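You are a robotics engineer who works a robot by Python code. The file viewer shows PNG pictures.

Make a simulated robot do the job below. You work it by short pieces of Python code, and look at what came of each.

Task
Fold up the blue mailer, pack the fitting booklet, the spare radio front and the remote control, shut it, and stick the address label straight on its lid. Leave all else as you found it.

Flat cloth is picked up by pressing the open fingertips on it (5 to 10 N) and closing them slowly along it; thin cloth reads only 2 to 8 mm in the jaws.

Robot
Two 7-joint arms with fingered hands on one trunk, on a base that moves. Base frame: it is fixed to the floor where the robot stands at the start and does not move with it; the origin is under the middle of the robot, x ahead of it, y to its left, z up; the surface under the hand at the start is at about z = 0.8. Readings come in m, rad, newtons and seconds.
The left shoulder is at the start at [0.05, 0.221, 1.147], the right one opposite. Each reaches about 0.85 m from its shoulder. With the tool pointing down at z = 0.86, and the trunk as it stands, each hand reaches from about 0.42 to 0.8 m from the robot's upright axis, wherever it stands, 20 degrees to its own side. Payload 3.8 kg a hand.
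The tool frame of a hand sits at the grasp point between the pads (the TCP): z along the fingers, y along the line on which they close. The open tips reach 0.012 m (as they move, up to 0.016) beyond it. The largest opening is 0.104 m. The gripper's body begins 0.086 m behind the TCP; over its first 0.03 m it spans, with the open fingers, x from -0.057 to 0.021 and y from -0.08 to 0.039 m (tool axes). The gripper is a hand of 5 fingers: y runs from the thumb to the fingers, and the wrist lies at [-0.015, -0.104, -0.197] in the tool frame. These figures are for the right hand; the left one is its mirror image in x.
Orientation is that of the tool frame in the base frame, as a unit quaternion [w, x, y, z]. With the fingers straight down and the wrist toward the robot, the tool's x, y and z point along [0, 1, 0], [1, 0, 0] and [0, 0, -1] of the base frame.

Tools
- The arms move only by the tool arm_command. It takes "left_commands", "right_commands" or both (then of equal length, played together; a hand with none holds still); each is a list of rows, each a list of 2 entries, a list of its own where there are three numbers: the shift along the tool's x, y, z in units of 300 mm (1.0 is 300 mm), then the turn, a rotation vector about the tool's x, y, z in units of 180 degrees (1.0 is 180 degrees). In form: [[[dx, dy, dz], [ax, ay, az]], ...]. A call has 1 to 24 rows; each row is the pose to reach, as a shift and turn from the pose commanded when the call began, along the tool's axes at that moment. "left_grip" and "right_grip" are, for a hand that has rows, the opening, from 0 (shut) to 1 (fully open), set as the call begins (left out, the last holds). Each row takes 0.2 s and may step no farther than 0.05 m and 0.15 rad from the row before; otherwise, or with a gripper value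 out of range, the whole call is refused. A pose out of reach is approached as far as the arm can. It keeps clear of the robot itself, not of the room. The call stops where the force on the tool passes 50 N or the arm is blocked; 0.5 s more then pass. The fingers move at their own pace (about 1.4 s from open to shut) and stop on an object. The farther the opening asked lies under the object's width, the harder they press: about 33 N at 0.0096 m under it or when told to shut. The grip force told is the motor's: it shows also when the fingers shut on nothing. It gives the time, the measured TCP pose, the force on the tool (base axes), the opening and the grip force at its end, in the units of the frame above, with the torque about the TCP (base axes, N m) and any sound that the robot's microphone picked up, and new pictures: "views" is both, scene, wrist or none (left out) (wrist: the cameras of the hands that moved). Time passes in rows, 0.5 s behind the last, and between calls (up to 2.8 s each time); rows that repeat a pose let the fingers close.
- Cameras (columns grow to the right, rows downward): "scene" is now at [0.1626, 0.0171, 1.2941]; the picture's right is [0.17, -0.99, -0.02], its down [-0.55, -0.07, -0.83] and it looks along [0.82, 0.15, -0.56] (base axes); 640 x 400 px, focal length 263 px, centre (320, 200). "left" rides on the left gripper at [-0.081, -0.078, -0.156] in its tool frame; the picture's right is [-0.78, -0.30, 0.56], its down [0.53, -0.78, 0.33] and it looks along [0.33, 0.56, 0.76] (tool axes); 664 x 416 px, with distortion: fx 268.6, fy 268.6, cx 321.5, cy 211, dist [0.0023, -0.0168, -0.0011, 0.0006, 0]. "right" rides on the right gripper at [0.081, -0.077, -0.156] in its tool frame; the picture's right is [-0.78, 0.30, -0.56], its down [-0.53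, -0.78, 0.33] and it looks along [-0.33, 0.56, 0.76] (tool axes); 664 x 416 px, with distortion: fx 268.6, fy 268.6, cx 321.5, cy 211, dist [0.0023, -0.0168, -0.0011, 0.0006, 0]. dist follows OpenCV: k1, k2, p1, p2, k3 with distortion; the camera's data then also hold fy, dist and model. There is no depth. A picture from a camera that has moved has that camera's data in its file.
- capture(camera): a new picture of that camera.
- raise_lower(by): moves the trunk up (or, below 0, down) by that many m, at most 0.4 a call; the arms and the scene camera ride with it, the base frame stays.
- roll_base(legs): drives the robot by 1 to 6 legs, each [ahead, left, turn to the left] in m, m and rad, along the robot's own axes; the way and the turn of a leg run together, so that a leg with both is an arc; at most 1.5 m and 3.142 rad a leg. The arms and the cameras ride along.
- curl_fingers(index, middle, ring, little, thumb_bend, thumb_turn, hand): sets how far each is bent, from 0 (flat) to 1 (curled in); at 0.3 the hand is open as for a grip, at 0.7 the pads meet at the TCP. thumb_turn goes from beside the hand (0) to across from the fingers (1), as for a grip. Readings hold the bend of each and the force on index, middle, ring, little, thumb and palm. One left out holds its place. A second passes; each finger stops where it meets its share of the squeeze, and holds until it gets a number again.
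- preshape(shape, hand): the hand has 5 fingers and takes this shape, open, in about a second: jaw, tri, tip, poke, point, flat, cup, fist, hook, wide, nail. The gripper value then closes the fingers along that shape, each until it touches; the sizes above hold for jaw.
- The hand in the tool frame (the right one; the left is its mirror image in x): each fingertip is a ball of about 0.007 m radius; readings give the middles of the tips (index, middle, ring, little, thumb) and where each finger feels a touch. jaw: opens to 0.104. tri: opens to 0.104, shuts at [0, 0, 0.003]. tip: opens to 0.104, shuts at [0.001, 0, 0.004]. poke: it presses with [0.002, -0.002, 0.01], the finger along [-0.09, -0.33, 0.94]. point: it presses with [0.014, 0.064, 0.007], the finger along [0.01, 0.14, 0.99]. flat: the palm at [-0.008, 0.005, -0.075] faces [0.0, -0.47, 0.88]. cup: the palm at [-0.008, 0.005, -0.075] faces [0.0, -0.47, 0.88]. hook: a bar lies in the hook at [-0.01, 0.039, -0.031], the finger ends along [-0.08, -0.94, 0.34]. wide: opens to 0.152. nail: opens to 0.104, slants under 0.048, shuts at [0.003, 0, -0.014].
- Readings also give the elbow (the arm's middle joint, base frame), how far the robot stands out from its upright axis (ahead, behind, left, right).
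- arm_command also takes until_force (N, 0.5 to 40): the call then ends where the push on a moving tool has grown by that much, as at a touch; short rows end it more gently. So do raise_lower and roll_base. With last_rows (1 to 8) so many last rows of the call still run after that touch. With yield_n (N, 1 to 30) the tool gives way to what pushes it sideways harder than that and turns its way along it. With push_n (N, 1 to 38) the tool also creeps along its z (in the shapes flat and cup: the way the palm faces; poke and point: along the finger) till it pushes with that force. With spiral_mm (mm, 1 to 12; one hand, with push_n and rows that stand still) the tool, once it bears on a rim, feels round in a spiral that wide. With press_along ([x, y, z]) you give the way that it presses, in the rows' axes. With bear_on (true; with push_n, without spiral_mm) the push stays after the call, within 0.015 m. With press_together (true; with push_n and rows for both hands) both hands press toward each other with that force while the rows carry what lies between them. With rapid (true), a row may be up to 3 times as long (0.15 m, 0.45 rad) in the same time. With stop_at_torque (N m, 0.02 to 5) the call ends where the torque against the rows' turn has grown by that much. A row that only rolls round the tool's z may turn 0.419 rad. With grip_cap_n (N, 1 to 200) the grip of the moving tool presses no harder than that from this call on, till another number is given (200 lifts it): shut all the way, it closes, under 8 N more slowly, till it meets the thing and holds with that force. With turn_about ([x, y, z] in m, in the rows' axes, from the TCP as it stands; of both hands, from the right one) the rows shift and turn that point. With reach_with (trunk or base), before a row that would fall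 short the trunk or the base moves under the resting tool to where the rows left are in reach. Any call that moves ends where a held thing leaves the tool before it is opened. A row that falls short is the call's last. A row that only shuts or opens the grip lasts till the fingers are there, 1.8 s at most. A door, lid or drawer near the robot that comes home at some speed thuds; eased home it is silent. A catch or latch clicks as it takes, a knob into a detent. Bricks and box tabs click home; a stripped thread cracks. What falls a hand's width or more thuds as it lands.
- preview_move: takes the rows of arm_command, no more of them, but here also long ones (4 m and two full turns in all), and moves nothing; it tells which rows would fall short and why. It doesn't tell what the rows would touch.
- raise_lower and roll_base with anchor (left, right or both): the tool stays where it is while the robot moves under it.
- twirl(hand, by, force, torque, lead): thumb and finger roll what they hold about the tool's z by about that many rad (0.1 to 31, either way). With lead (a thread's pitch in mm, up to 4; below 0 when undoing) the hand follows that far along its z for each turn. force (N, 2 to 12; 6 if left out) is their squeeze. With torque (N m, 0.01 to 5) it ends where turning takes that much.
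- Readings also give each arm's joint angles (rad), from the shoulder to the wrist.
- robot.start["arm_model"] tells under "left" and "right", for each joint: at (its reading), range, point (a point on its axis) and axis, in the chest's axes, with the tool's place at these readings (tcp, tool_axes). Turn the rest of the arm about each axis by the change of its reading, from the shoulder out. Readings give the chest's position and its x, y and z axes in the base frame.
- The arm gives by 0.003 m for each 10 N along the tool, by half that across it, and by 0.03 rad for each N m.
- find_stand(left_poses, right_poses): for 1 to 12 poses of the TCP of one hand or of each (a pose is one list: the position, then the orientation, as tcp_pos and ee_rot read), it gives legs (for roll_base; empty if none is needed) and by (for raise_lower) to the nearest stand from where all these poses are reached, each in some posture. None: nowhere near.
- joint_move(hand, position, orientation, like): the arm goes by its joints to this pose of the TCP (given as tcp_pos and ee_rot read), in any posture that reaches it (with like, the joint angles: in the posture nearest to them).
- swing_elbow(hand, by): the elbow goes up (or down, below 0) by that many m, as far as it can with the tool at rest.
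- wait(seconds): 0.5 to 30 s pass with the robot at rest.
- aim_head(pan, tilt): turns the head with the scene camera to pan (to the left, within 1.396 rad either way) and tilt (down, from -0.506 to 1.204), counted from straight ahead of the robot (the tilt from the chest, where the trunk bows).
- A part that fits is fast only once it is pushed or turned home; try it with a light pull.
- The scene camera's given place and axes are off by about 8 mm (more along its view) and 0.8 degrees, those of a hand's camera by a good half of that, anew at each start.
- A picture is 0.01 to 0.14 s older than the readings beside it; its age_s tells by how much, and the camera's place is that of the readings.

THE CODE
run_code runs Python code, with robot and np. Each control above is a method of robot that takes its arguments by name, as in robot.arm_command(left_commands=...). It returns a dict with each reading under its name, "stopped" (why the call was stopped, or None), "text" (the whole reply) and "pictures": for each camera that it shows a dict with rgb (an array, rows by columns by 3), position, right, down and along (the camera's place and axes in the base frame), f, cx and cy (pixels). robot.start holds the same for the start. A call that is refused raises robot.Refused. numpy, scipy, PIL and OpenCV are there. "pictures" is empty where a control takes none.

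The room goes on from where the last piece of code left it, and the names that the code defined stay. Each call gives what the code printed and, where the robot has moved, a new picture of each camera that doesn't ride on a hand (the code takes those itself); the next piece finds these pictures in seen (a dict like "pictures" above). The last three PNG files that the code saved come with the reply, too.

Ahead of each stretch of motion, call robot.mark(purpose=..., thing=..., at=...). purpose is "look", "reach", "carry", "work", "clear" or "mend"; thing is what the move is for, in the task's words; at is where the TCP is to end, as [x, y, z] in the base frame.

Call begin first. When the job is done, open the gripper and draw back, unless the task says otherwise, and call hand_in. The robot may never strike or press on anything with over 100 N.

Request:
begin()

```text
The code runs in /workdir/runs/start0.
t: 0.0
left_tcp_pos: [0.5085, 0.1636, 0.9419]
left_ee_rot: [0.0, 0.707, 0.707, -0.001]
left_ft_force: [0.6, 0.1, 0.1]
left_torque: [0.0, 0.03, 0.03]
left_finger_gap: 0.1039
left_gripper_force: 0.0
left_shape: jaw
left_bend: [0.3, 0.3, 0.3, 0.3, 0.3, 0.97]
left_finger forces: [0.0, 0.0, 0.0, 0.1, 0.0, 0.0]
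left_fingertips: [[-0.0056, 0.0576, 0.0028], [0.0108, 0.0587, 0.0049], [0.0282, 0.0604, 0.0005], [0.0427, 0.0573, -0.0192], [0.0002, -0.059, 0.0024]]
left_joint angles: [0.604, 0.283, -0.271, 2.121, 0.225, -1.855, 0.389]
left_elbow: [0.2009, 0.2967, 0.9056]
right_tcp_pos: [0.4121, -0.2112, 0.9641]
right_ee_rot: [0.0, 0.707, 0.707, 0.001]
right_ft_force: [-0.3, 0.0, 0.3]
right_torque: [0.01, -0.01, 0.02]
right_finger_gap: 0.1036
right_gripper_force: 0.2
right_shape: jaw
right_bend: [0.3, 0.3, 0.3, 0.3, 0.3, 0.97]
right_finger forces: [0.0, 0.0, 0.1, 0.0, 0.0, 0.0]
right_fingertips: [[0.006, 0.0575, 0.0032], [-0.0108, 0.0587, 0.0037], [-0.0276, 0.0597, 0.0008], [-0.043, 0.0577, -0.0187], [-0.0002, -0.0588, 0.0022]]
right_joint angles: [0.407, 0.435, -0.072, 2.485, 0.414, -2.011, 0.426]
right_elbow: [0.1472, -0.347, 0.9012]
trunk travel left (down, up): [-0.225, 0.231]
robot x, y, heading: [0.0038, 0.0017, -0.0]
stands out: [0.585, 0.32, 0.358, 0.41]
chest position: [0.0111, 0.0009, 1.1523]
chest axes: [[0.99, 0.0, -0.141], [0.0, 1.0, 0.0], [0.141, 0.0, 0.99]]
head pan, tilt: [0.169, 0.449]
at 0 s; pictures: scene
```

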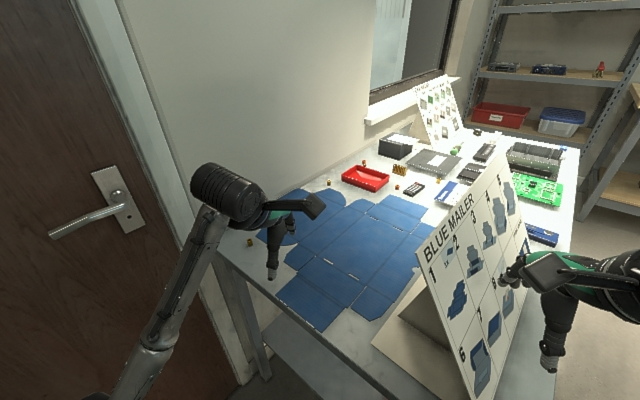

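```python
import numpy as np, cv2
from PIL import Image
print(robot.start.keys())
print(robot.start['text'] if 'text' in robot.start else '')
print(robot.start['arm_model'])
def save(p,name,scale=2):
    im=Image.fromarray(p['rgb']); im=im.resize((im.width*scale,im.height*scale),Image.LANCZOS); im.save(name)
for c in ['scene','left','right']:
    r=robot.capture(camera=c)
    p=r['pictures'][c]
    print({k:v for k,v in p.items() if k!='rgb'})
    save(p,c+'.png')
```

```text
dict_keys(['stopped', 'text', 't', 'left_tcp_pos', 'left_ee_rot', 'left_ft_force', 'left_torque', 'left_finger_gap', 'left_gripper_force', 'left_shape', 'left_bend', 'left_finger forces', 'left_fingertips', 'left_joint angles', 'left_elbow', 'right_tcp_pos', 'right_ee_rot', 'right_ft_force', 'right_torque', 'right_finger_gap', 'right_gripper_force', 'right_shape', 'right_bend', 'right_finger forces', 'right_fingertips', 'right_joint angles', 'right_elbow', 'trunk travel left (down, up)', 'robot x, y, heading', 'stands out', 'chest position', 'chest axes', 'head pan, tilt', 'pictures', 'arm_model'])
t: 0.0
left_tcp_pos: [0.5085, 0.1636, 0.9419]
left_ee_rot: [0.0, 0.707, 0.707, -0.001]
left_ft_force: [0.6, 0.1, 0.1]
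left_torque: [0.0, 0.03, 0.03]
left_finger_gap: 0.1039
left_gripper_force: 0.0
left_shape: jaw
left_bend: [0.3, 0.3, 0.3, 0.3, 0.3, 0.97]
left_finger forces: [0.0, 0.0, 0.0, 0.1, 0.0, 0.0]
left_fingertips: [[-0.0056, 0.0576, 0.0028], [0.0108, 0.0587, 0.0049], [0.0282, 0.0604, 0.0005], [0.0427, 0.0573, -0.0192], [0.0002, -0.059, 0.0024]]
left_joint angles: [0.604, 0.283, -0.271, 2.121, 0.225, -1.855, 0.389]
left_elbow: [0.2009, 0.2967, 0.9056]
right_tcp_pos: [0.4121, -0.2112, 0.9641]
right_ee_rot: [0.0, 0.707, 0.707, 0.001]
right_ft_force: [-0.3, 0.0, 0.3]
right_torque: [0.01, -0.01, 0.02]
right_finger_gap: 0.1036
right_gripper_force: 0.2
right_shape: jaw
right_bend: [0.3, 0.3, 0.3, 0.3, 0.3, 0.97]
right_finger forces: [0.0, 0.0, 0.1, 0.0, 0.0, 0.0]
right_fingertips: [[0.006, 0.0575, 0.0032], [-0.0108, 0.0587, 0.0037], [-0.0276, 0.0597, 0.0008], [-0.043, 0.0577, -0.0187], [-0.0002, -0.0588, 0.0022]]
right_joint angles: [0.407, 0.435, -0.072, 2.485, 0.414, -2.011, 0.426]
right_elbow: [0.1472, -0.347, 0.9012]
trunk travel left (down, up): [-0.225, 0.231]
robot x, y, heading: [0.0038, 0.0017, -0.0]
stands out: [0.585, 0.32, 0.358, 0.41]
chest position: [0.0111, 0.0009, 1.1523]
chest axes: [[0.99, 0.0, -0.141], [0.0, 1.0, 0.0], [0.141, 0.0, 0.99]]
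head pan, tilt: [0.169, 0.449]
{'left': {'at': [0.60319, 0.28205, -0.27053, 2.12023, 0.22567, -1.85511, 0.38938], 'range': [[-1.15192, 2.96706], [-0.40143, 2.56563], [-2.56563, 2.56563], [0.03491, 2.51327], [-2.86234, 2.86234], [-2.00713, 2.00713], [-3.00197, 3.00197]], 'point': [[0.0397, 0.1521, 0.0002], [0.0397, 0.2211, 0.0002], [0.0875, 0.2455, -0.0691], [0.2236, 0.2948, -0.2164], [0.2952, 0.2596, -0.142], [0.3907, 0.1784, 0.0425], [0.4296, 0.1784, 0.0036]], 'axis': [[0.0, -1.0, 0.0], [0.8234, 0.0, 0.5675], [-0.5451, -0.2783, 0.7908], [-0.0679, -0.9255, -0.3725], [-0.4281, 0.3643, -0.8271], [-0.2678, -0.9252, -0.2689], [-0.7084, -0.0001, 0.7058]], 'slides': [False, False, False, False, False, False, False], 'tcp': [0.5219, 0.1634, -0.1381], 'tool_axes': [[-0.0001, 1.0, 0.0], [0.99, 0.0001, 0.141], [0.141, 0.0, -0.99]]}, 'right': {'at': [0.40684, 0.43441, -0.07173, 2.48605, 0.41277, -2.00975, 0.42499], 'range': [[-1.15192, 2.96706], [-0.40143, 2.56563], [-2.56563, 2.56563], [0.03491, 2.51327], [-2.86234, 2.86234], [-2.00713, 2.00713], [-3.00197, 3.00197]], 'point': [[0.0397, -0.1521, 0.0002], [0.0397, -0.2211, 0.0002], [0.0712, -0.258, -0.0727], [0.172, -0.3421, -0.2321], [0.2298, -0.309, -0.1458], [0.2924, -0.2257, 0.0514], [0.3314, -0.2257, 0.0126]], 'axis': [[0.0, -1.0, 0.0], [-0.9183, 0.0, -0.3959], [0.3592, -0.4209, -0.833], [-0.1004, -0.9048, 0.4139], [0.281, 0.3733, 0.8841], [0.291, -0.911, 0.2922], [0.7084, -0.0001, -0.7058]], 'slides': [False, False, False, False, False, False, False], 'tcp': [0.4236, -0.2107, -0.1291], 'tool_axes': [[0.0001, 1.0, -0.0001], [0.99, -0.0001, 0.141], [0.141, -0.0001, -0.99]]}}
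{'position': array([0.1626, 0.0171, 1.2941]), 'right': array([ 0.1666, -0.9857, -0.0238]), 'down': array([-0.5507, -0.0731, -0.8315]), 'along': array([ 0.8179,  0.1516, -0.555 ]), 'f': 263.2, 'cx': 320.0, 'cy': 200.0, 'age_s': 0.076}
{'position': array([0.4309, 0.0814, 1.0972]), 'right': array([-0.2957, -0.7761, -0.5569]), 'down': array([-0.7773,  0.5345, -0.3321]), 'along': array([ 0.5554,  0.3346, -0.7614]), 'f': 268.6, 'cx': 321.5, 'cy': 211.0, 'fy': 268.6, 'dist': array([ 0.0023, -0.0168, -0.0011,  0.0006,  0.    ]), 'model': 'radial', 'age_s': 0.088}
{'position': array([ 0.3366, -0.1303,  1.1206]), 'right': array([ 0.2976, -0.7758,  0.5565]), 'down': array([-0.7768, -0.5356, -0.3312]), 'along': array([ 0.555 , -0.3337, -0.762 ]), 'f': 268.6, 'cx': 321.5, 'cy': 211.0, 'fy': 268.6, 'dist': array([ 0.0023, -0.0168, -0.0011,  0.0006,  0.    ]), 'model': 'radial', 'age_s': 0.101}
at 0 s; pictures: scene.png, left.png, right.png
```

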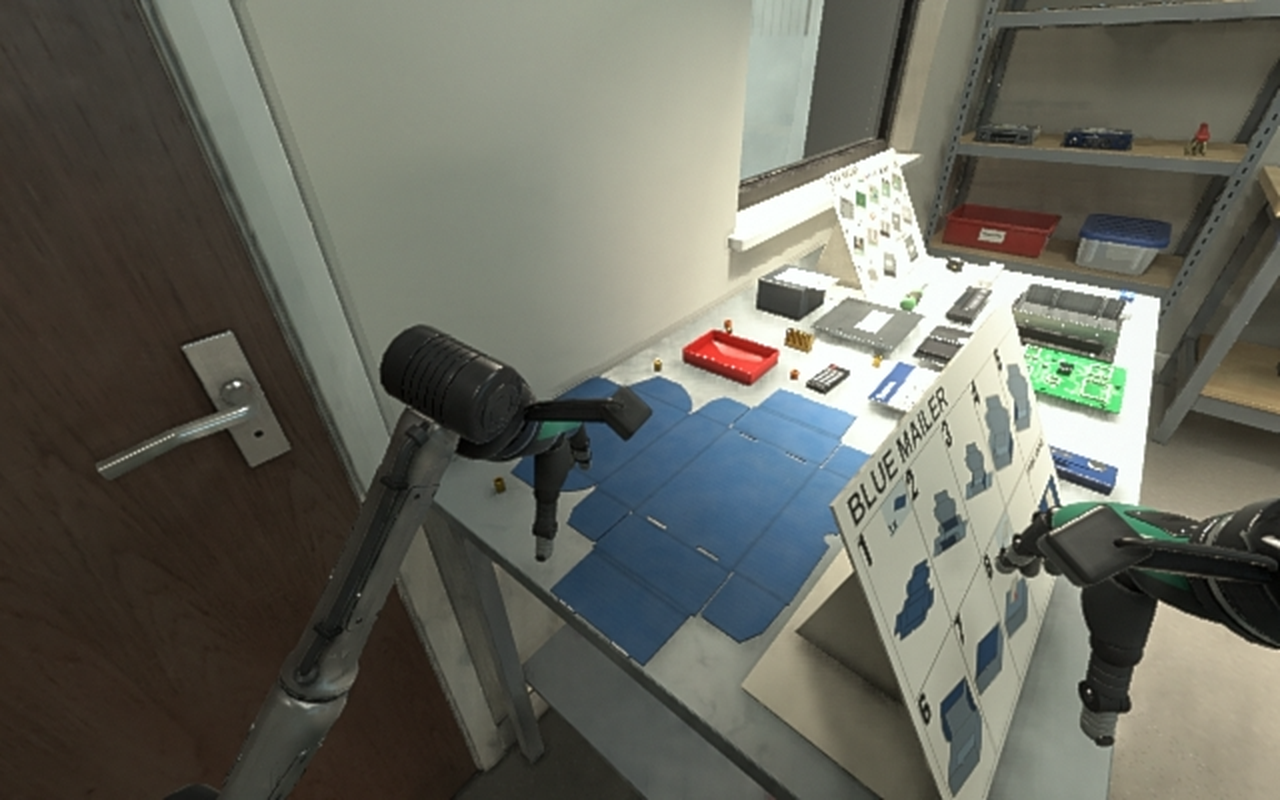

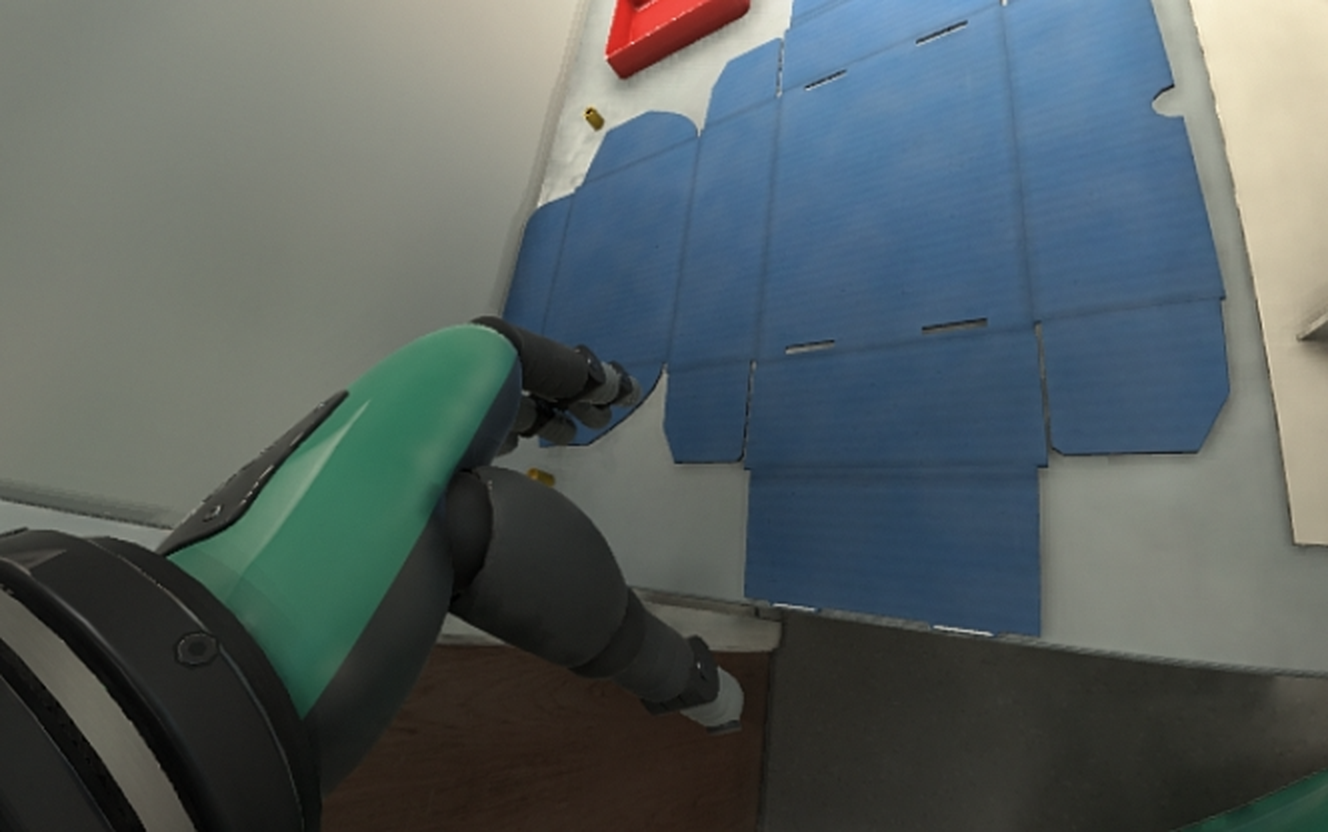

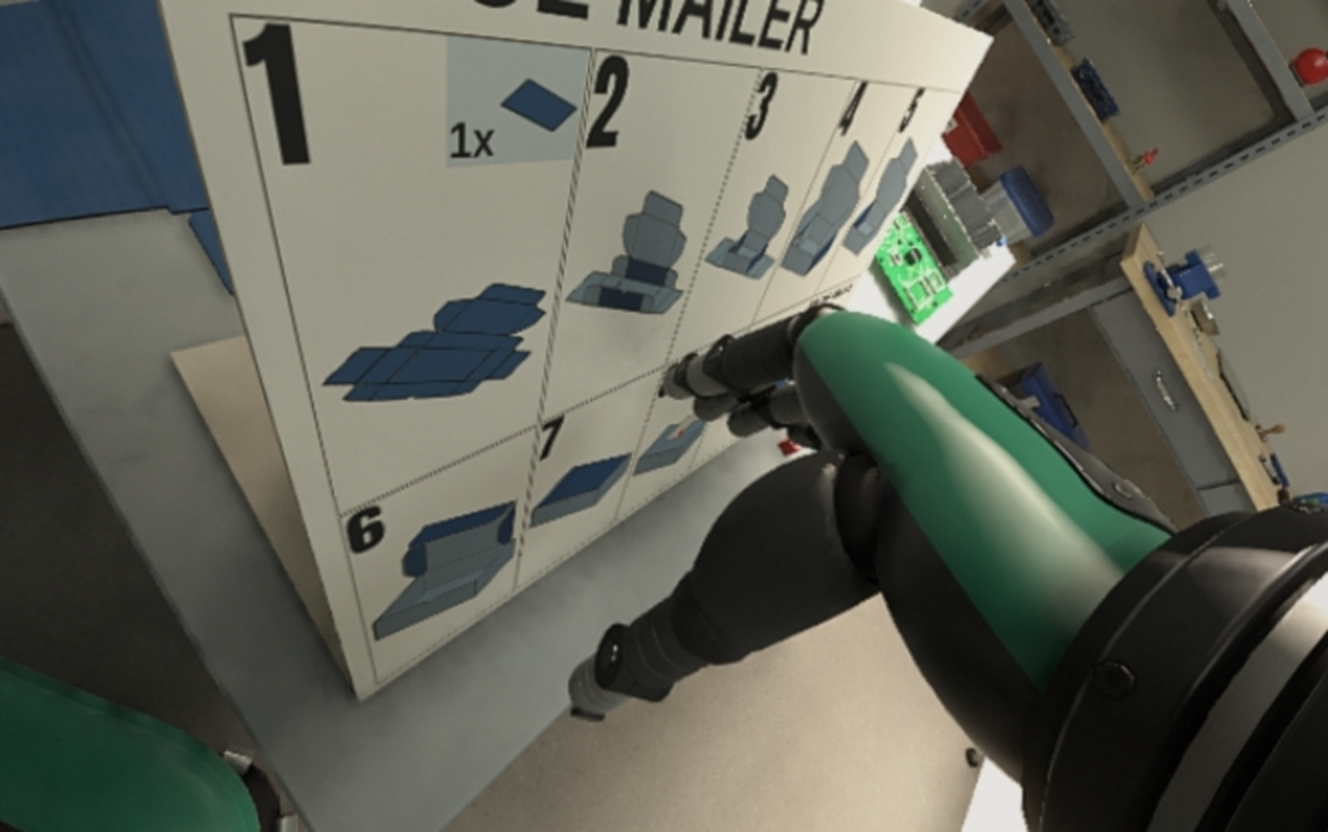

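```python
from scipy.spatial.transform import Rotation as Rot
def cap(c): return robot.capture(camera=c)['pictures'][c]
def Rcam(p): return np.stack([p['right'],p['down'],p['along']],1)
def Kd(p):
    K=np.array([[p['f'],0,p['cx']],[0,p.get('fy',p['f']),p['cy']],[0,0,1.]])
    return K,np.array(p.get('dist',np.zeros(5)),float)
def ray(p,u,v):
    K,d=Kd(p)
    x=cv2.undistortPoints(np.array([[[u,v]]],float),K,d)[0,0]
    r=Rcam(p)@np.array([x[0],x[1],1]); return r/np.linalg.norm(r)
def bp(p,u,v,z=0.8):
    r=ray(p,u,v); o=np.array(p['position']); return o+r*(z-o[2])/r[2]
def proj(p,P):
    P=np.atleast_2d(P).astype(float); K,d=Kd(p)
    c=(P-p['position'])@Rcam(p)
    x=c[:,0]/c[:,2]; y=c[:,1]/c[:,2]; r2=x*x+y*y
    k=1+d[0]*r2+d[1]*r2*r2+d[4]*r2**3
    xd=x*k+2*d[2]*x*y+d[3]*(r2+2*x*x); yd=y*k+d[2]*(r2+2*y*y)+2*d[3]*x*y
    uv=np.stack([K[0,0]*xd+K[0,2],K[1,1]*yd+K[1,2]],1)
    uv[(c[:,2]<=0.01)|(r2>3)]=-1e4
    return uv
def tri(obs):
    A=np.zeros((3,3));b=np.zeros(3)
    for p,u,v in obs:
        r=ray(p,u,v);M=np.eye(3)-np.outer(r,r);A+=M;b+=M@p['position']
    X=np.linalg.solve(A,b)
    return X,[np.round(proj(p,X)[0]-[u,v],1) for p,u,v in obs]
def ortho(p,x0,x1,y0,y1,z=0.8,res=0.001,grid=0.1):
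    xs=np.arange(x1,x0,-res); ys=np.arange(y1,y0,-res)
    X,Y=np.meshgrid(xs,ys,indexing='ij')
    uv=proj(p,np.stack([X.ravel(),Y.ravel(),np.full(X.size,z)],1)).astype(np.float32)
    im=cv2.remap(p['rgb'],uv[:,0].reshape(X.shape),uv[:,1].reshape(X.shape),cv2.INTER_CUBIC)
    if grid:
        for g in np.arange(np.ceil(x0/grid)*grid,x1,grid):
            r=int(round((x1-g)/res)); cv2.line(im,(0,r),(im.shape[1],r),(255,255,0),1); cv2.putText(im,'%.2f'%g,(2,r-2),0,0.45,(255,0,0),1)
        for g in np.arange(np.ceil(y0/grid)*grid,y1,grid):
            c=int(round((y1-g)/res)); cv2.line(im,(c,0),(c,im.shape[0]),(255,255,0),1); cv2.putText(im,'%.2f'%g,(c+2,12),0,0.45,(255,0,0),1)
    return im
S0=cap('scene');L0=cap('left');R0=cap('right')
Image.fromarray(ortho(S0,0.1,1.9,-0.9,0.7,res=0.0015)).save('o1.png')
Image.fromarray(ortho(L0,0.2,1.1,-0.3,0.6,res=0.001)).save('o2.png')
def crop(p,u0,v0,u1,v1,s,name):
    im=Image.fromarray(p['rgb'][v0:v1,u0:u1]); im=im.resize((im.width*s,im.height*s),Image.BICUBIC); im.save(name)
crop(S0,330,110,600,270,5,'c.png')
```

```text
at 0 s; pictures: o1.png, o2.png, c.png
```

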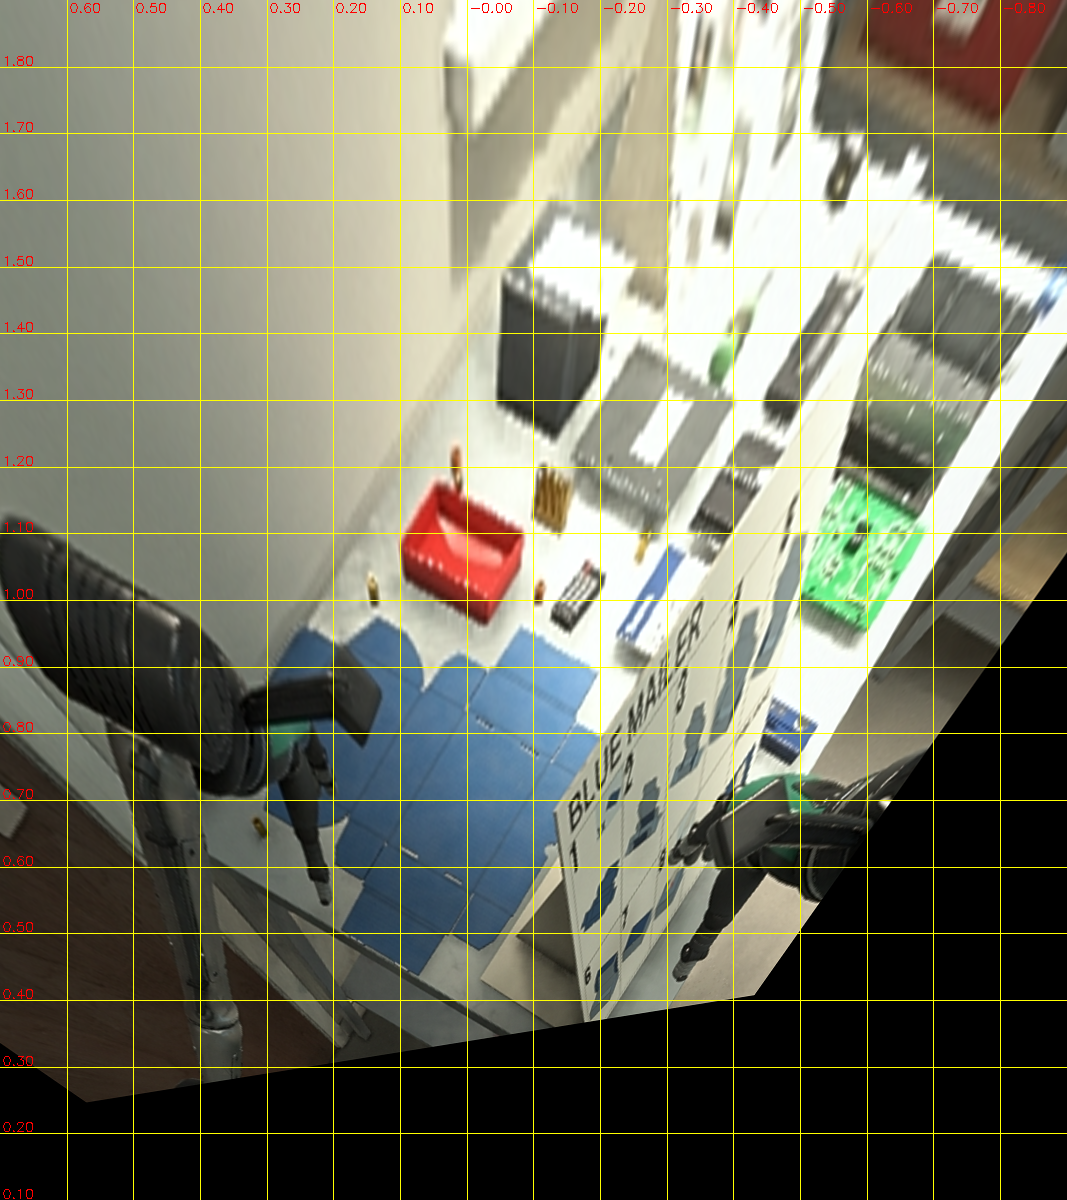

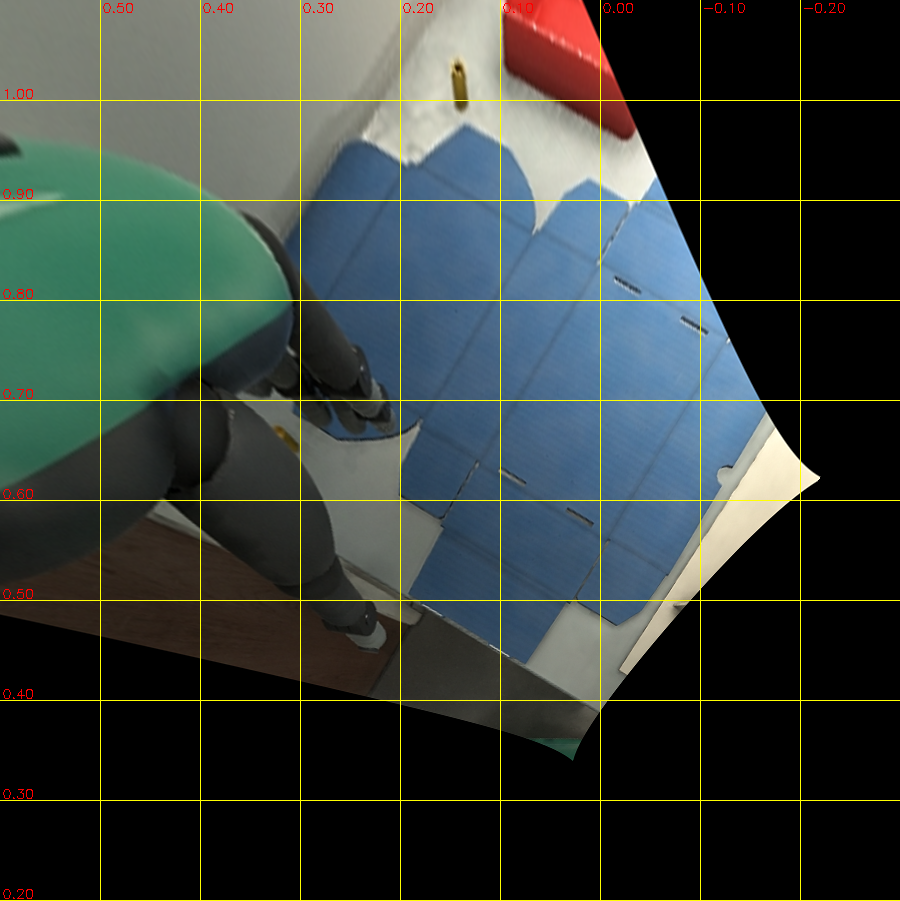

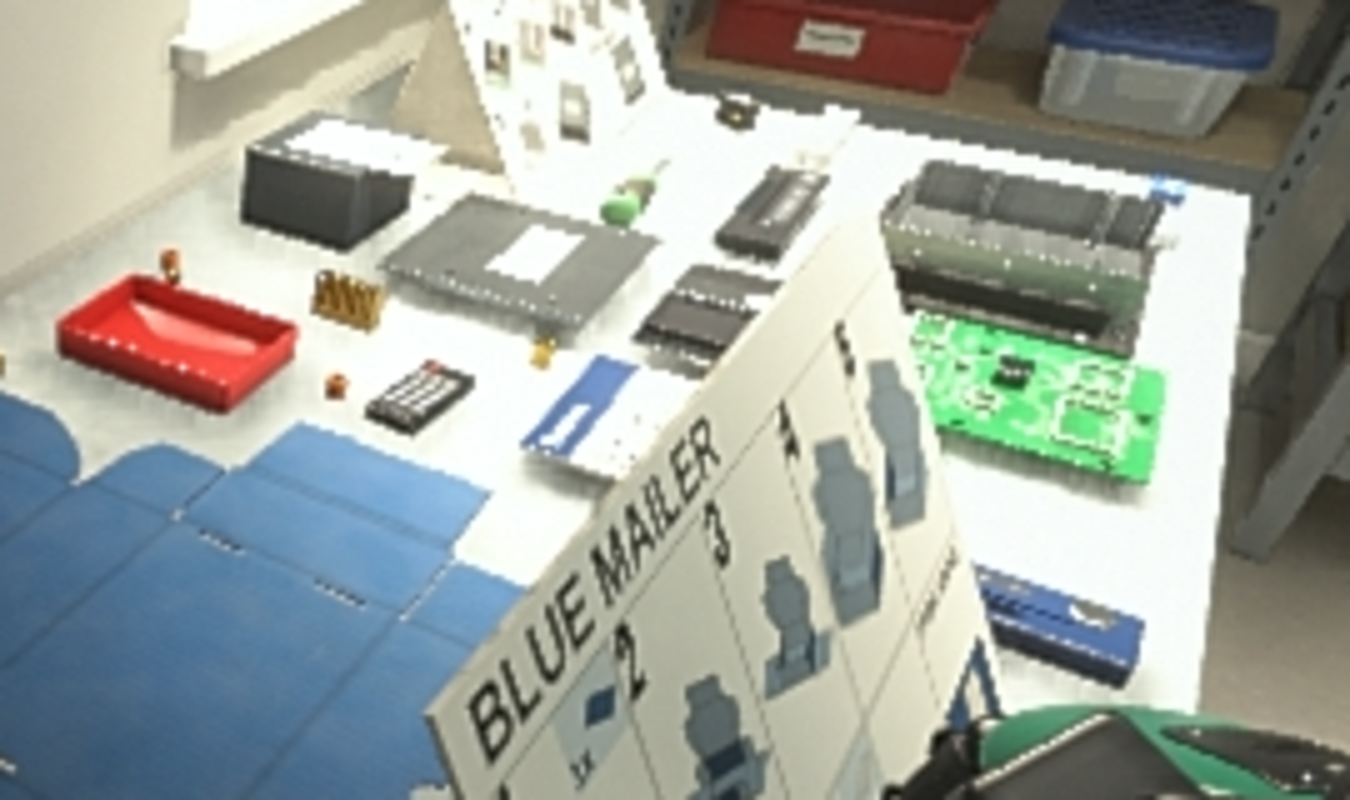

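```python
crop(R0,100,0,420,360,4,'c1.png')
crop(R0,270,50,480,250,6,'c2.png')
crop(S0,405,140,545,400,5,'c3.png')
```

```text
at 0 s; pictures: c1.png, c2.png, c3.png
```

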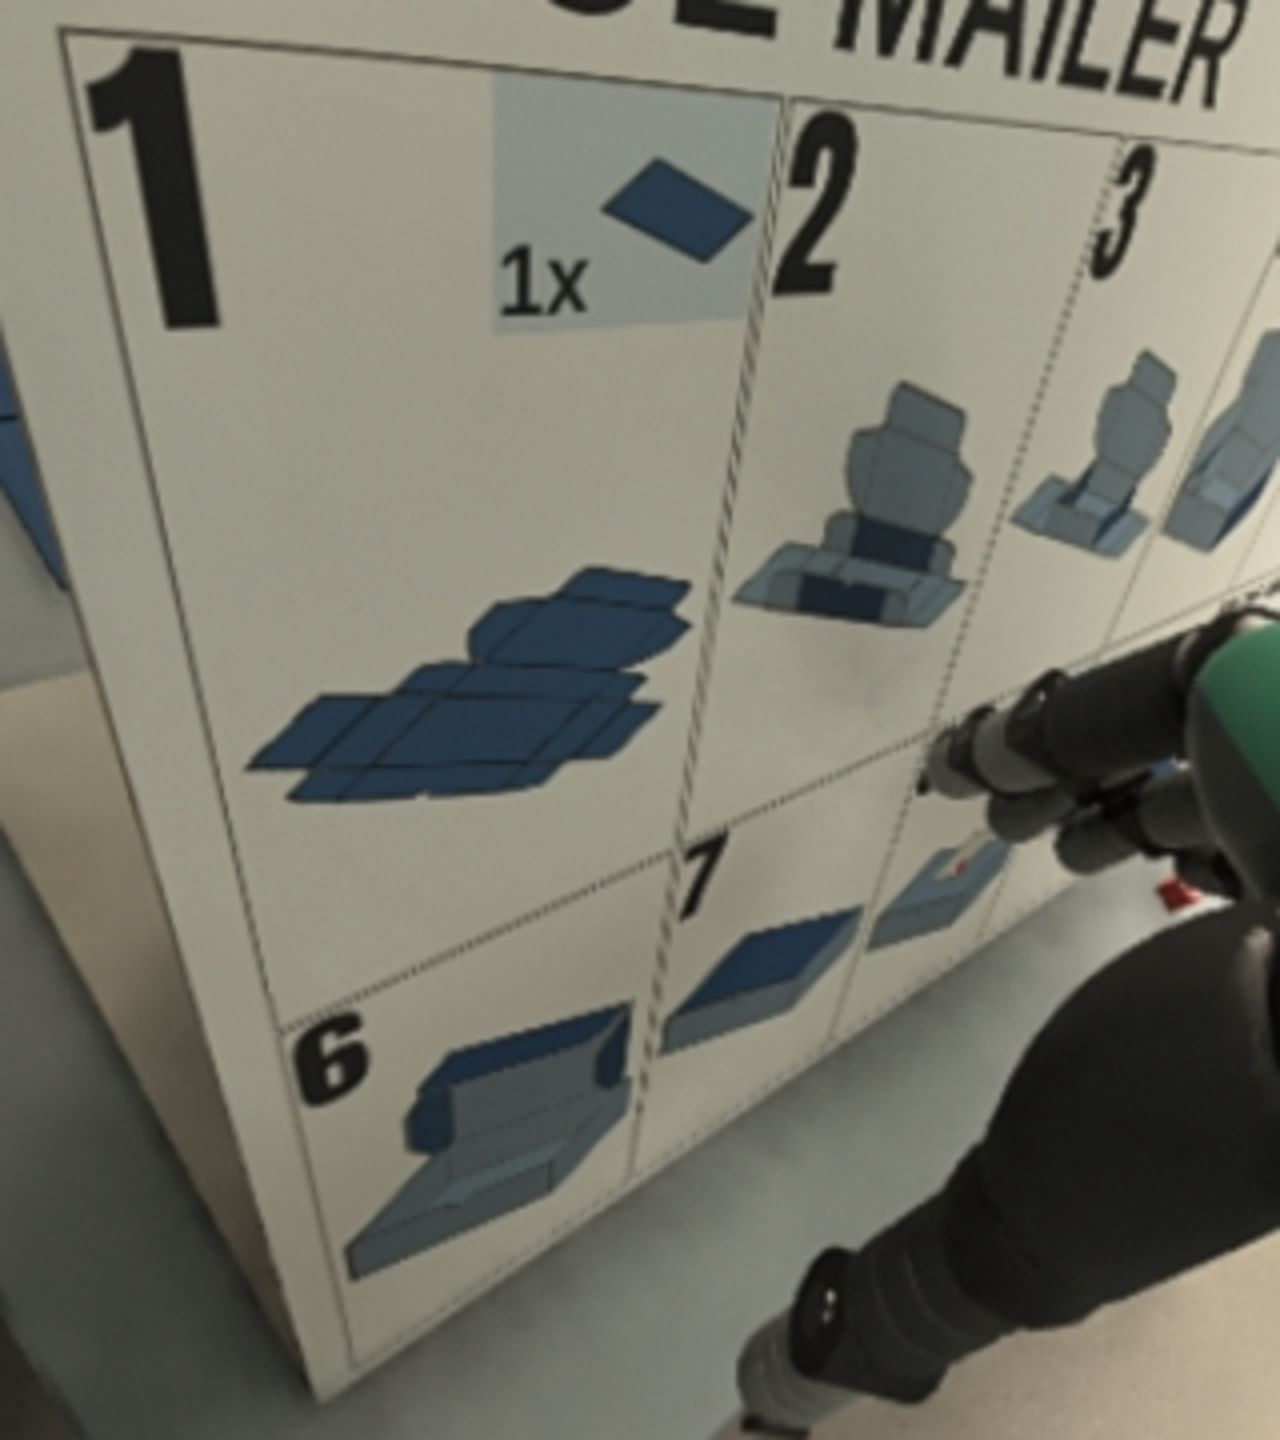

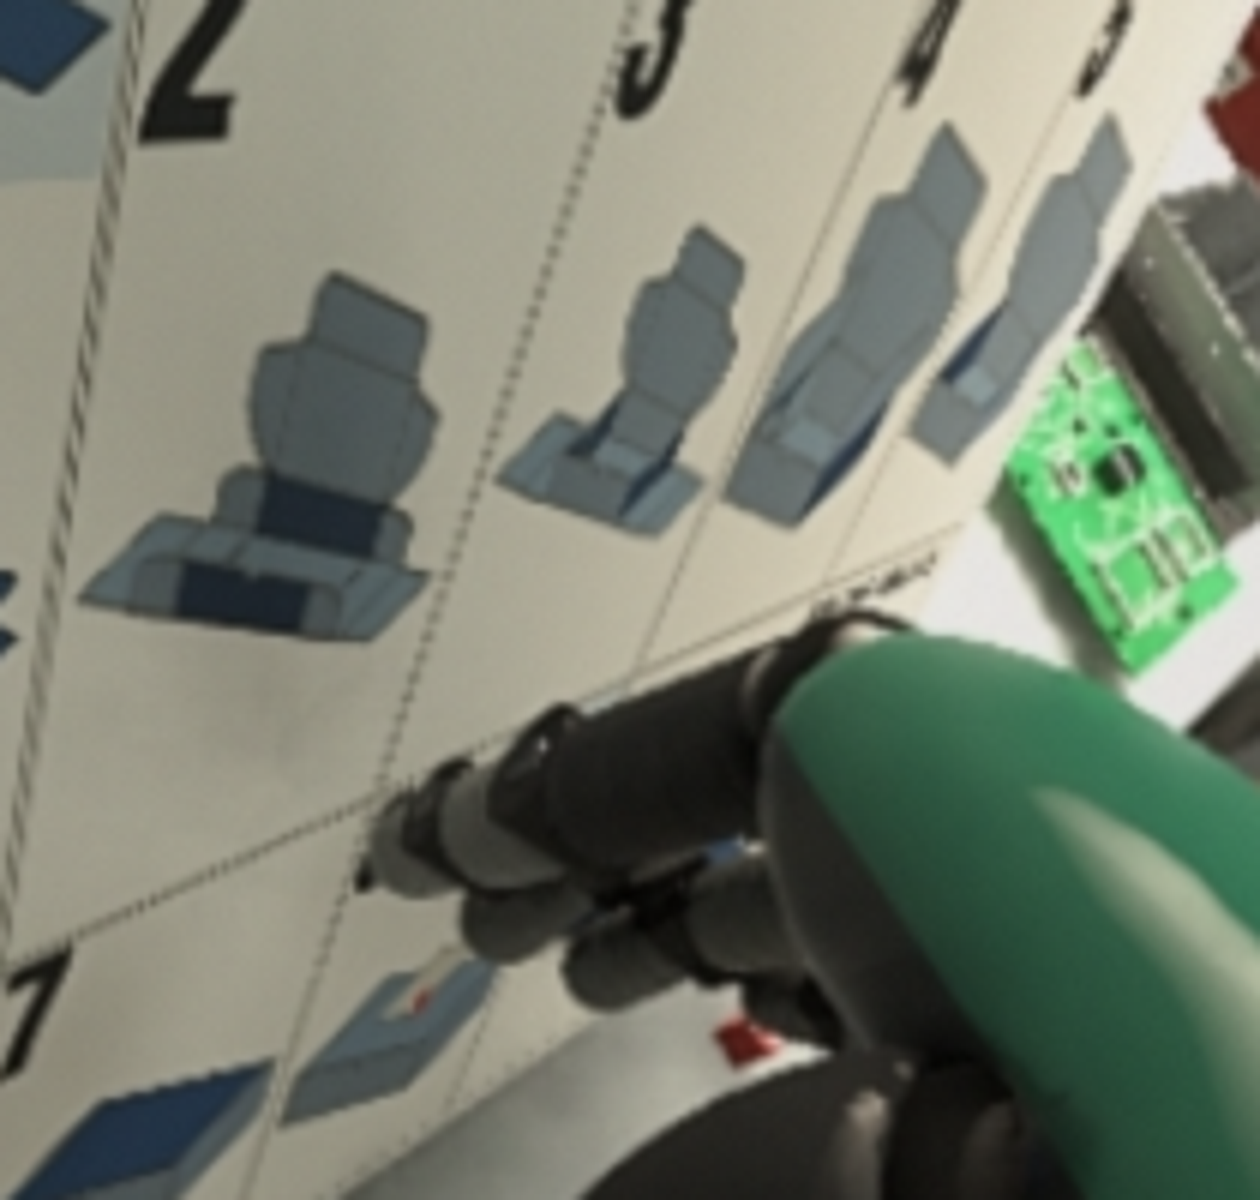

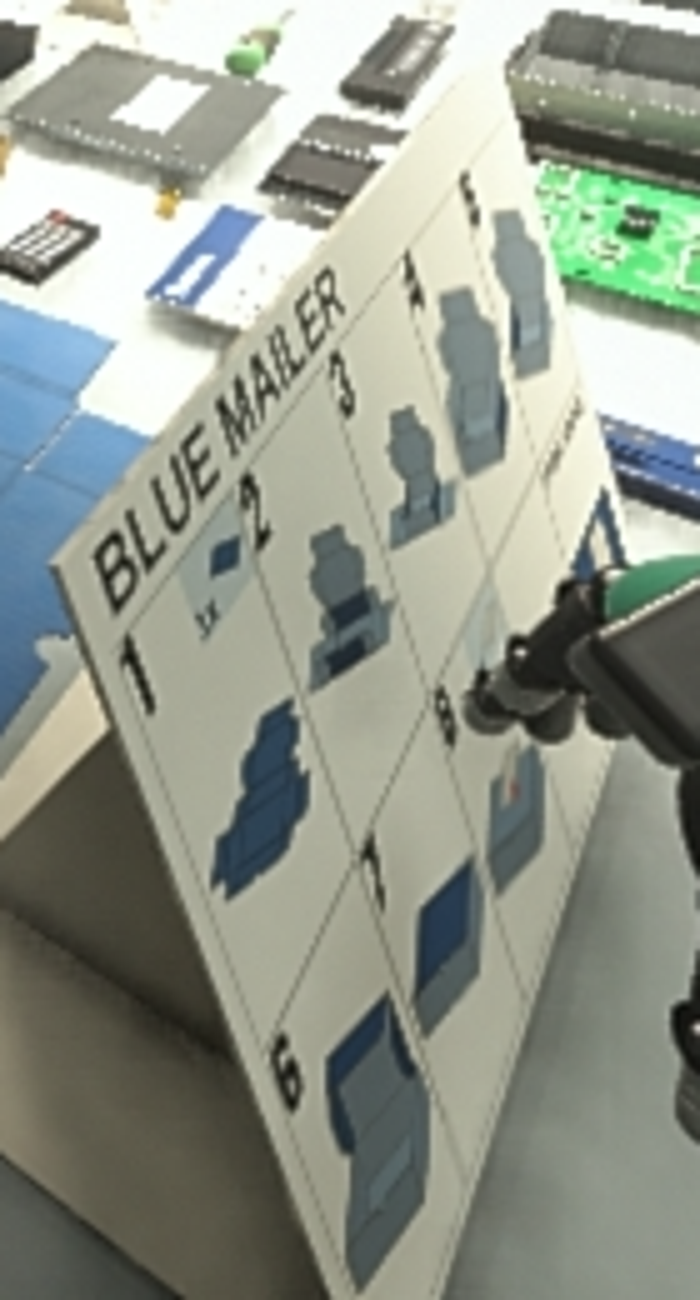

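```python
pts={'TR':[(S0,504.4,151),(R0,496.5,19)],'gTL':[(S0,425.6,267.4),(R0,115,7.5)],'gML':[(S0,459.4,348),(R0,170.5,257.5)],
 'gM2':[(S0,405+357/5,140+865/5),(R0,100+677/4,850/4)]}
P={}
for k,o in pts.items():
    X,e=tri(o);P[k]=X;print(k,X.round(4),e)
print('BL',bp(R0,180,350,0.8))
# table height through blank's corners
for o in [[(S0,322,332),(L0,519.5,318)],[(S0,276,296),(L0,372.5,299)],[(S0,409,233.5),(L0,502,2)]]:
    print(tri(o))
ex=P['gM2']-P['gML'];ex/=np.linalg.norm(ex)
ey=P['gML']-P['gTL'];ey-=ex*(ey@ex);ey/=np.linalg.norm(ey)
print(ex,ey)
def planeview(p,o,ex,ey,w,h,res):
    a,b=np.meshgrid(np.arange(0,w,res),np.arange(0,h,res))
    Q=o+a.ravel()[:,None]*ex+b.ravel()[:,None]*ey
    uv=proj(p,Q).astype(np.float32)
    return cv2.remap(p['rgb'],uv[:,0].reshape(a.shape),uv[:,1].reshape(a.shape),cv2.INTER_CUBIC)
o=P['gTL']-0.03*ex-0.05*ey
Image.fromarray(planeview(R0,o,ex,ey,0.5,0.36,0.00035)).save('c1.png')
Image.fromarray(planeview(S0,o,ex,ey,0.5,0.36,0.00035)).save('c2.png')
```

```text
TR [ 0.7053 -0.2584  1.0762] [array([ 0.4, -0.1]), array([-0.6, -0.2])]
gTL [ 0.4136 -0.0707  1.0367] [array([ 0.1, -2.8]), array([-5.6,  9.1])]
gML [ 0.3793 -0.1299  0.9213] [array([-1.3, -1.5]), array([0.5, 3.3])]
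gM2 [ 0.4555 -0.1787  0.902 ] [array([-1.8, -2.8]), array([-0.4,  4.9])]
BL [ 0.33464095 -0.18283844  0.8       ]
(array([0.43671643, 0.0734545 , 0.80237833]), [array([-1.1,  0.1]), array([ 2. , -1.6])])
(array([0.50494491, 0.18846498, 0.79926594]), [array([-1.4, -0.6]), array([ 2.9, -0.9])])
(array([ 0.75120417, -0.12271915,  0.80523799]), [array([ 0.1, -0.2]), array([0.1, 0.5])])
[ 0.82392808 -0.52693504 -0.20852333] [-0.43021462 -0.34210523 -0.83539176]
at 0 s; pictures: c1.png, c2.png
```

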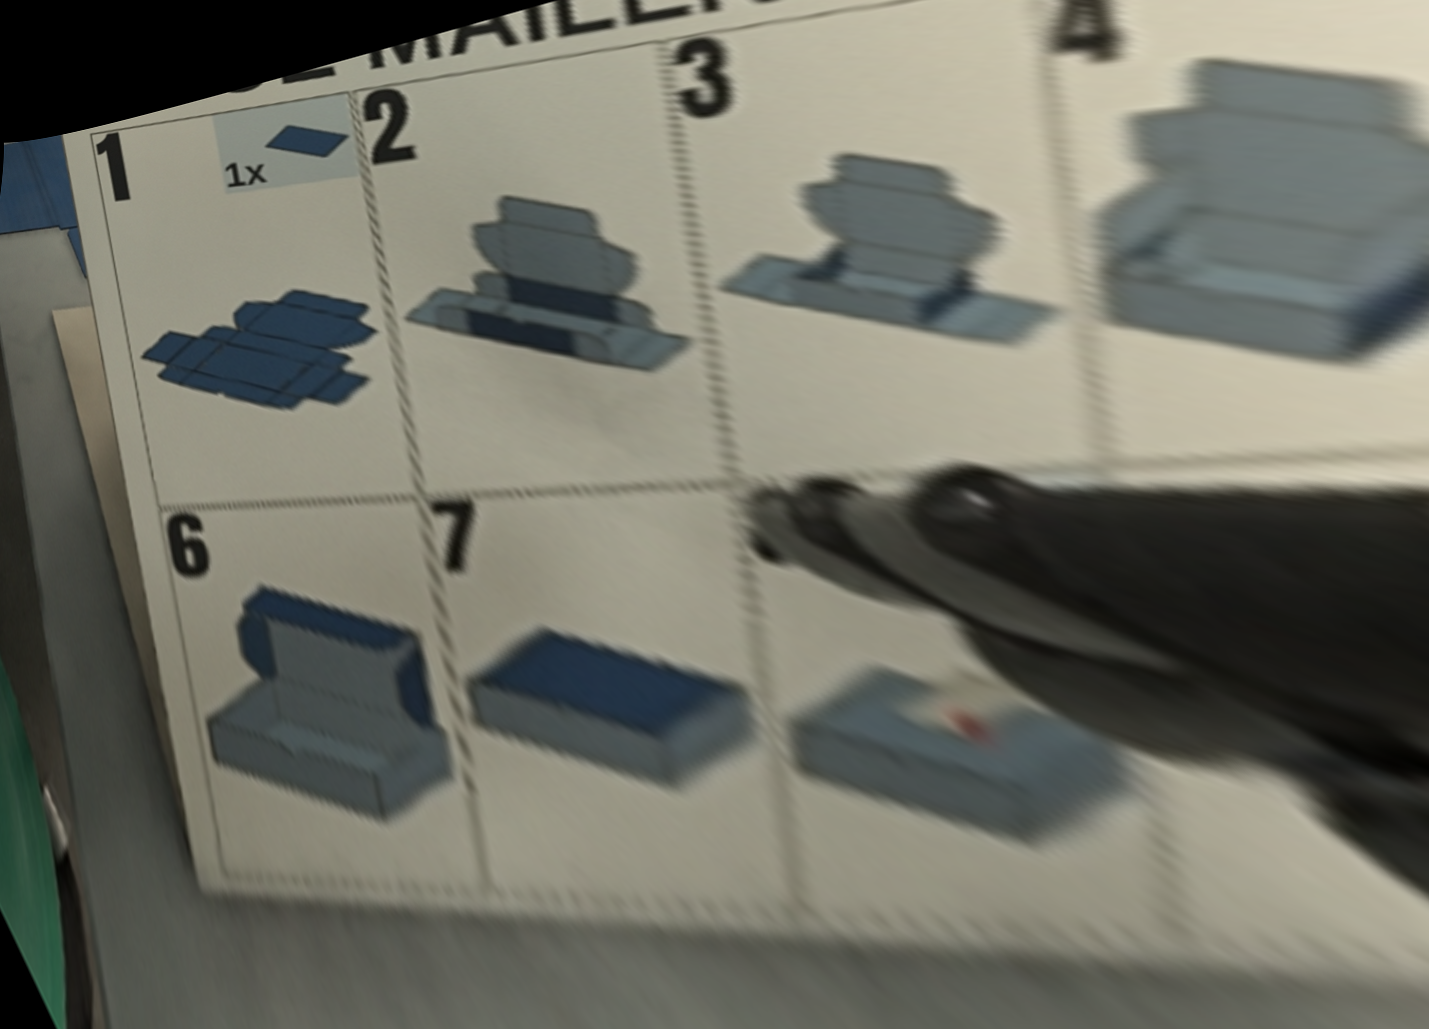

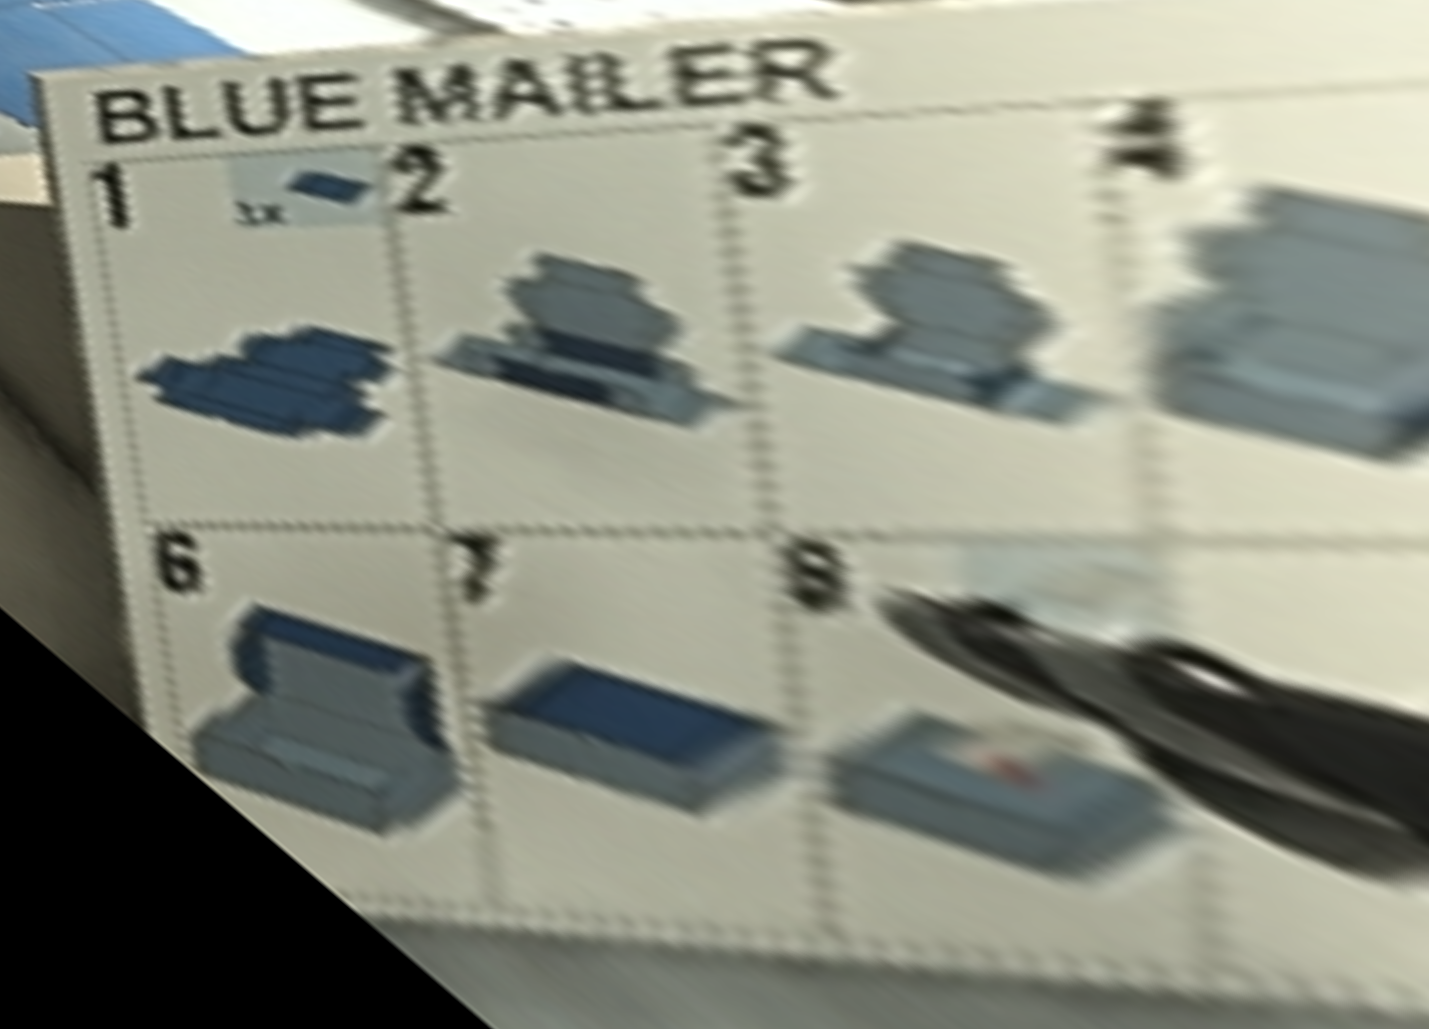

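```python
# blank corners in left picture
def pr(p,lst,z=0.803):
    for n,u,v in lst: print(n,bp(p,u,v,z).round(4))
pr(L0,[('nearTipR',519.5,318),('nearTipL',372.5,299),('baseNR',518.5,162),('baseNL',377,181),('baseFR',502,2),('baseFL',389.5,48)])
a=bp(L0,518.5,162,0.803);b=bp(L0,502,2,0.803);print(np.degrees(np.arctan2(*(b-a)[[1,0]])))
a=bp(L0,377,181,0.803);b=bp(L0,389.5,48,0.803);print(np.degrees(np.arctan2(*(b-a)[[1,0]])))
a=bp(L0,518.5,162,0.803);b=bp(L0,377,181,0.803);print(np.degrees(np.arctan2(*(b-a)[[1,0]]))-90)
TH=np.radians(-32.3)
eu=np.array([np.cos(TH),np.sin(TH),0]);ev=np.array([-np.sin(TH),np.cos(TH),0]);ez=np.array([0,0,1.])
O=(bp(L0,518.5,162,0.803)+bp(L0,377,181,0.803)+bp(L0,502,2,0.803)+bp(L0,389.5,48,0.803))/4;O[2]=0.8
print(O)
def W(u,v=None,w=None):
    if v is None: u,v,w=u
    return O+u*eu+v*ev+w*ez
def T(P): return (np.asarray(P)-O)@np.stack([eu,ev,ez],1)
def orthoT(p,u0,u1,v0,v1,w=0.003,res=0.0005,grid=0.05):
    us=np.arange(u1,u0,-res); vs=np.arange(v1,v0,-res)
    U,V=np.meshgrid(us,vs,indexing='ij')
    Q=O+U.ravel()[:,None]*eu+V.ravel()[:,None]*ev+w*ez
    uv=proj(p,Q).astype(np.float32)
    im=cv2.remap(p['rgb'],uv[:,0].reshape(U.shape),uv[:,1].reshape(U.shape),cv2.INTER_CUBIC)
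    if grid:
        ov=im.copy()
        for g in np.arange(np.ceil(u0/grid)*grid,u1,grid):
            r=int(round((u1-g)/res)); cv2.line(ov,(0,r),(im.shape[1],r),(255,255,0),1); cv2.putText(im,'%.2f'%g,(2,r-2),0,0.45,(255,0,0),1);cv2.putText(ov,'%.2f'%g,(2,r-2),0,0.45,(255,0,0),1)
        for g in np.arange(np.ceil(v0/grid)*grid,v1,grid):
            c=int(round((v1-g)/res)); cv2.line(ov,(c,0),(c,im.shape[0]),(255,255,0),1); cv2.putText(im,'%.2f'%g,(c+2,12),0,0.45,(255,0,0),1);cv2.putText(ov,'%.2f'%g,(c+2,12),0,0.45,(255,0,0),1)
        im=cv2.addWeighted(im,0.65,ov,0.35,0)
    return im
Image.fromarray(orthoT(L0,-0.3,0.3,-0.25,0.4)).save('o1.png')
Image.fromarray(orthoT(S0,-0.35,0.85,-0.5,0.45,res=0.001,grid=0.1)).save('o2.png')
print(T([0,0,0]))
```

```text
nearTipR [0.4362 0.0755 0.803 ]
nearTipL [0.5045 0.1907 0.803 ]
baseNR [ 0.558 -0.007  0.803]
baseNL [0.6346 0.1216 0.803 ]
baseFR [ 0.7545 -0.1247  0.803 ]
baseFL [0.8306 0.0033 0.803 ]
-30.92651527446141
-31.113263607787612
-30.772346987669387
[ 0.69442168 -0.00168398  0.8       ]
[-0.58786798 -0.36964245 -0.8       ]
at 0 s; pictures: o1.png, o2.png
```

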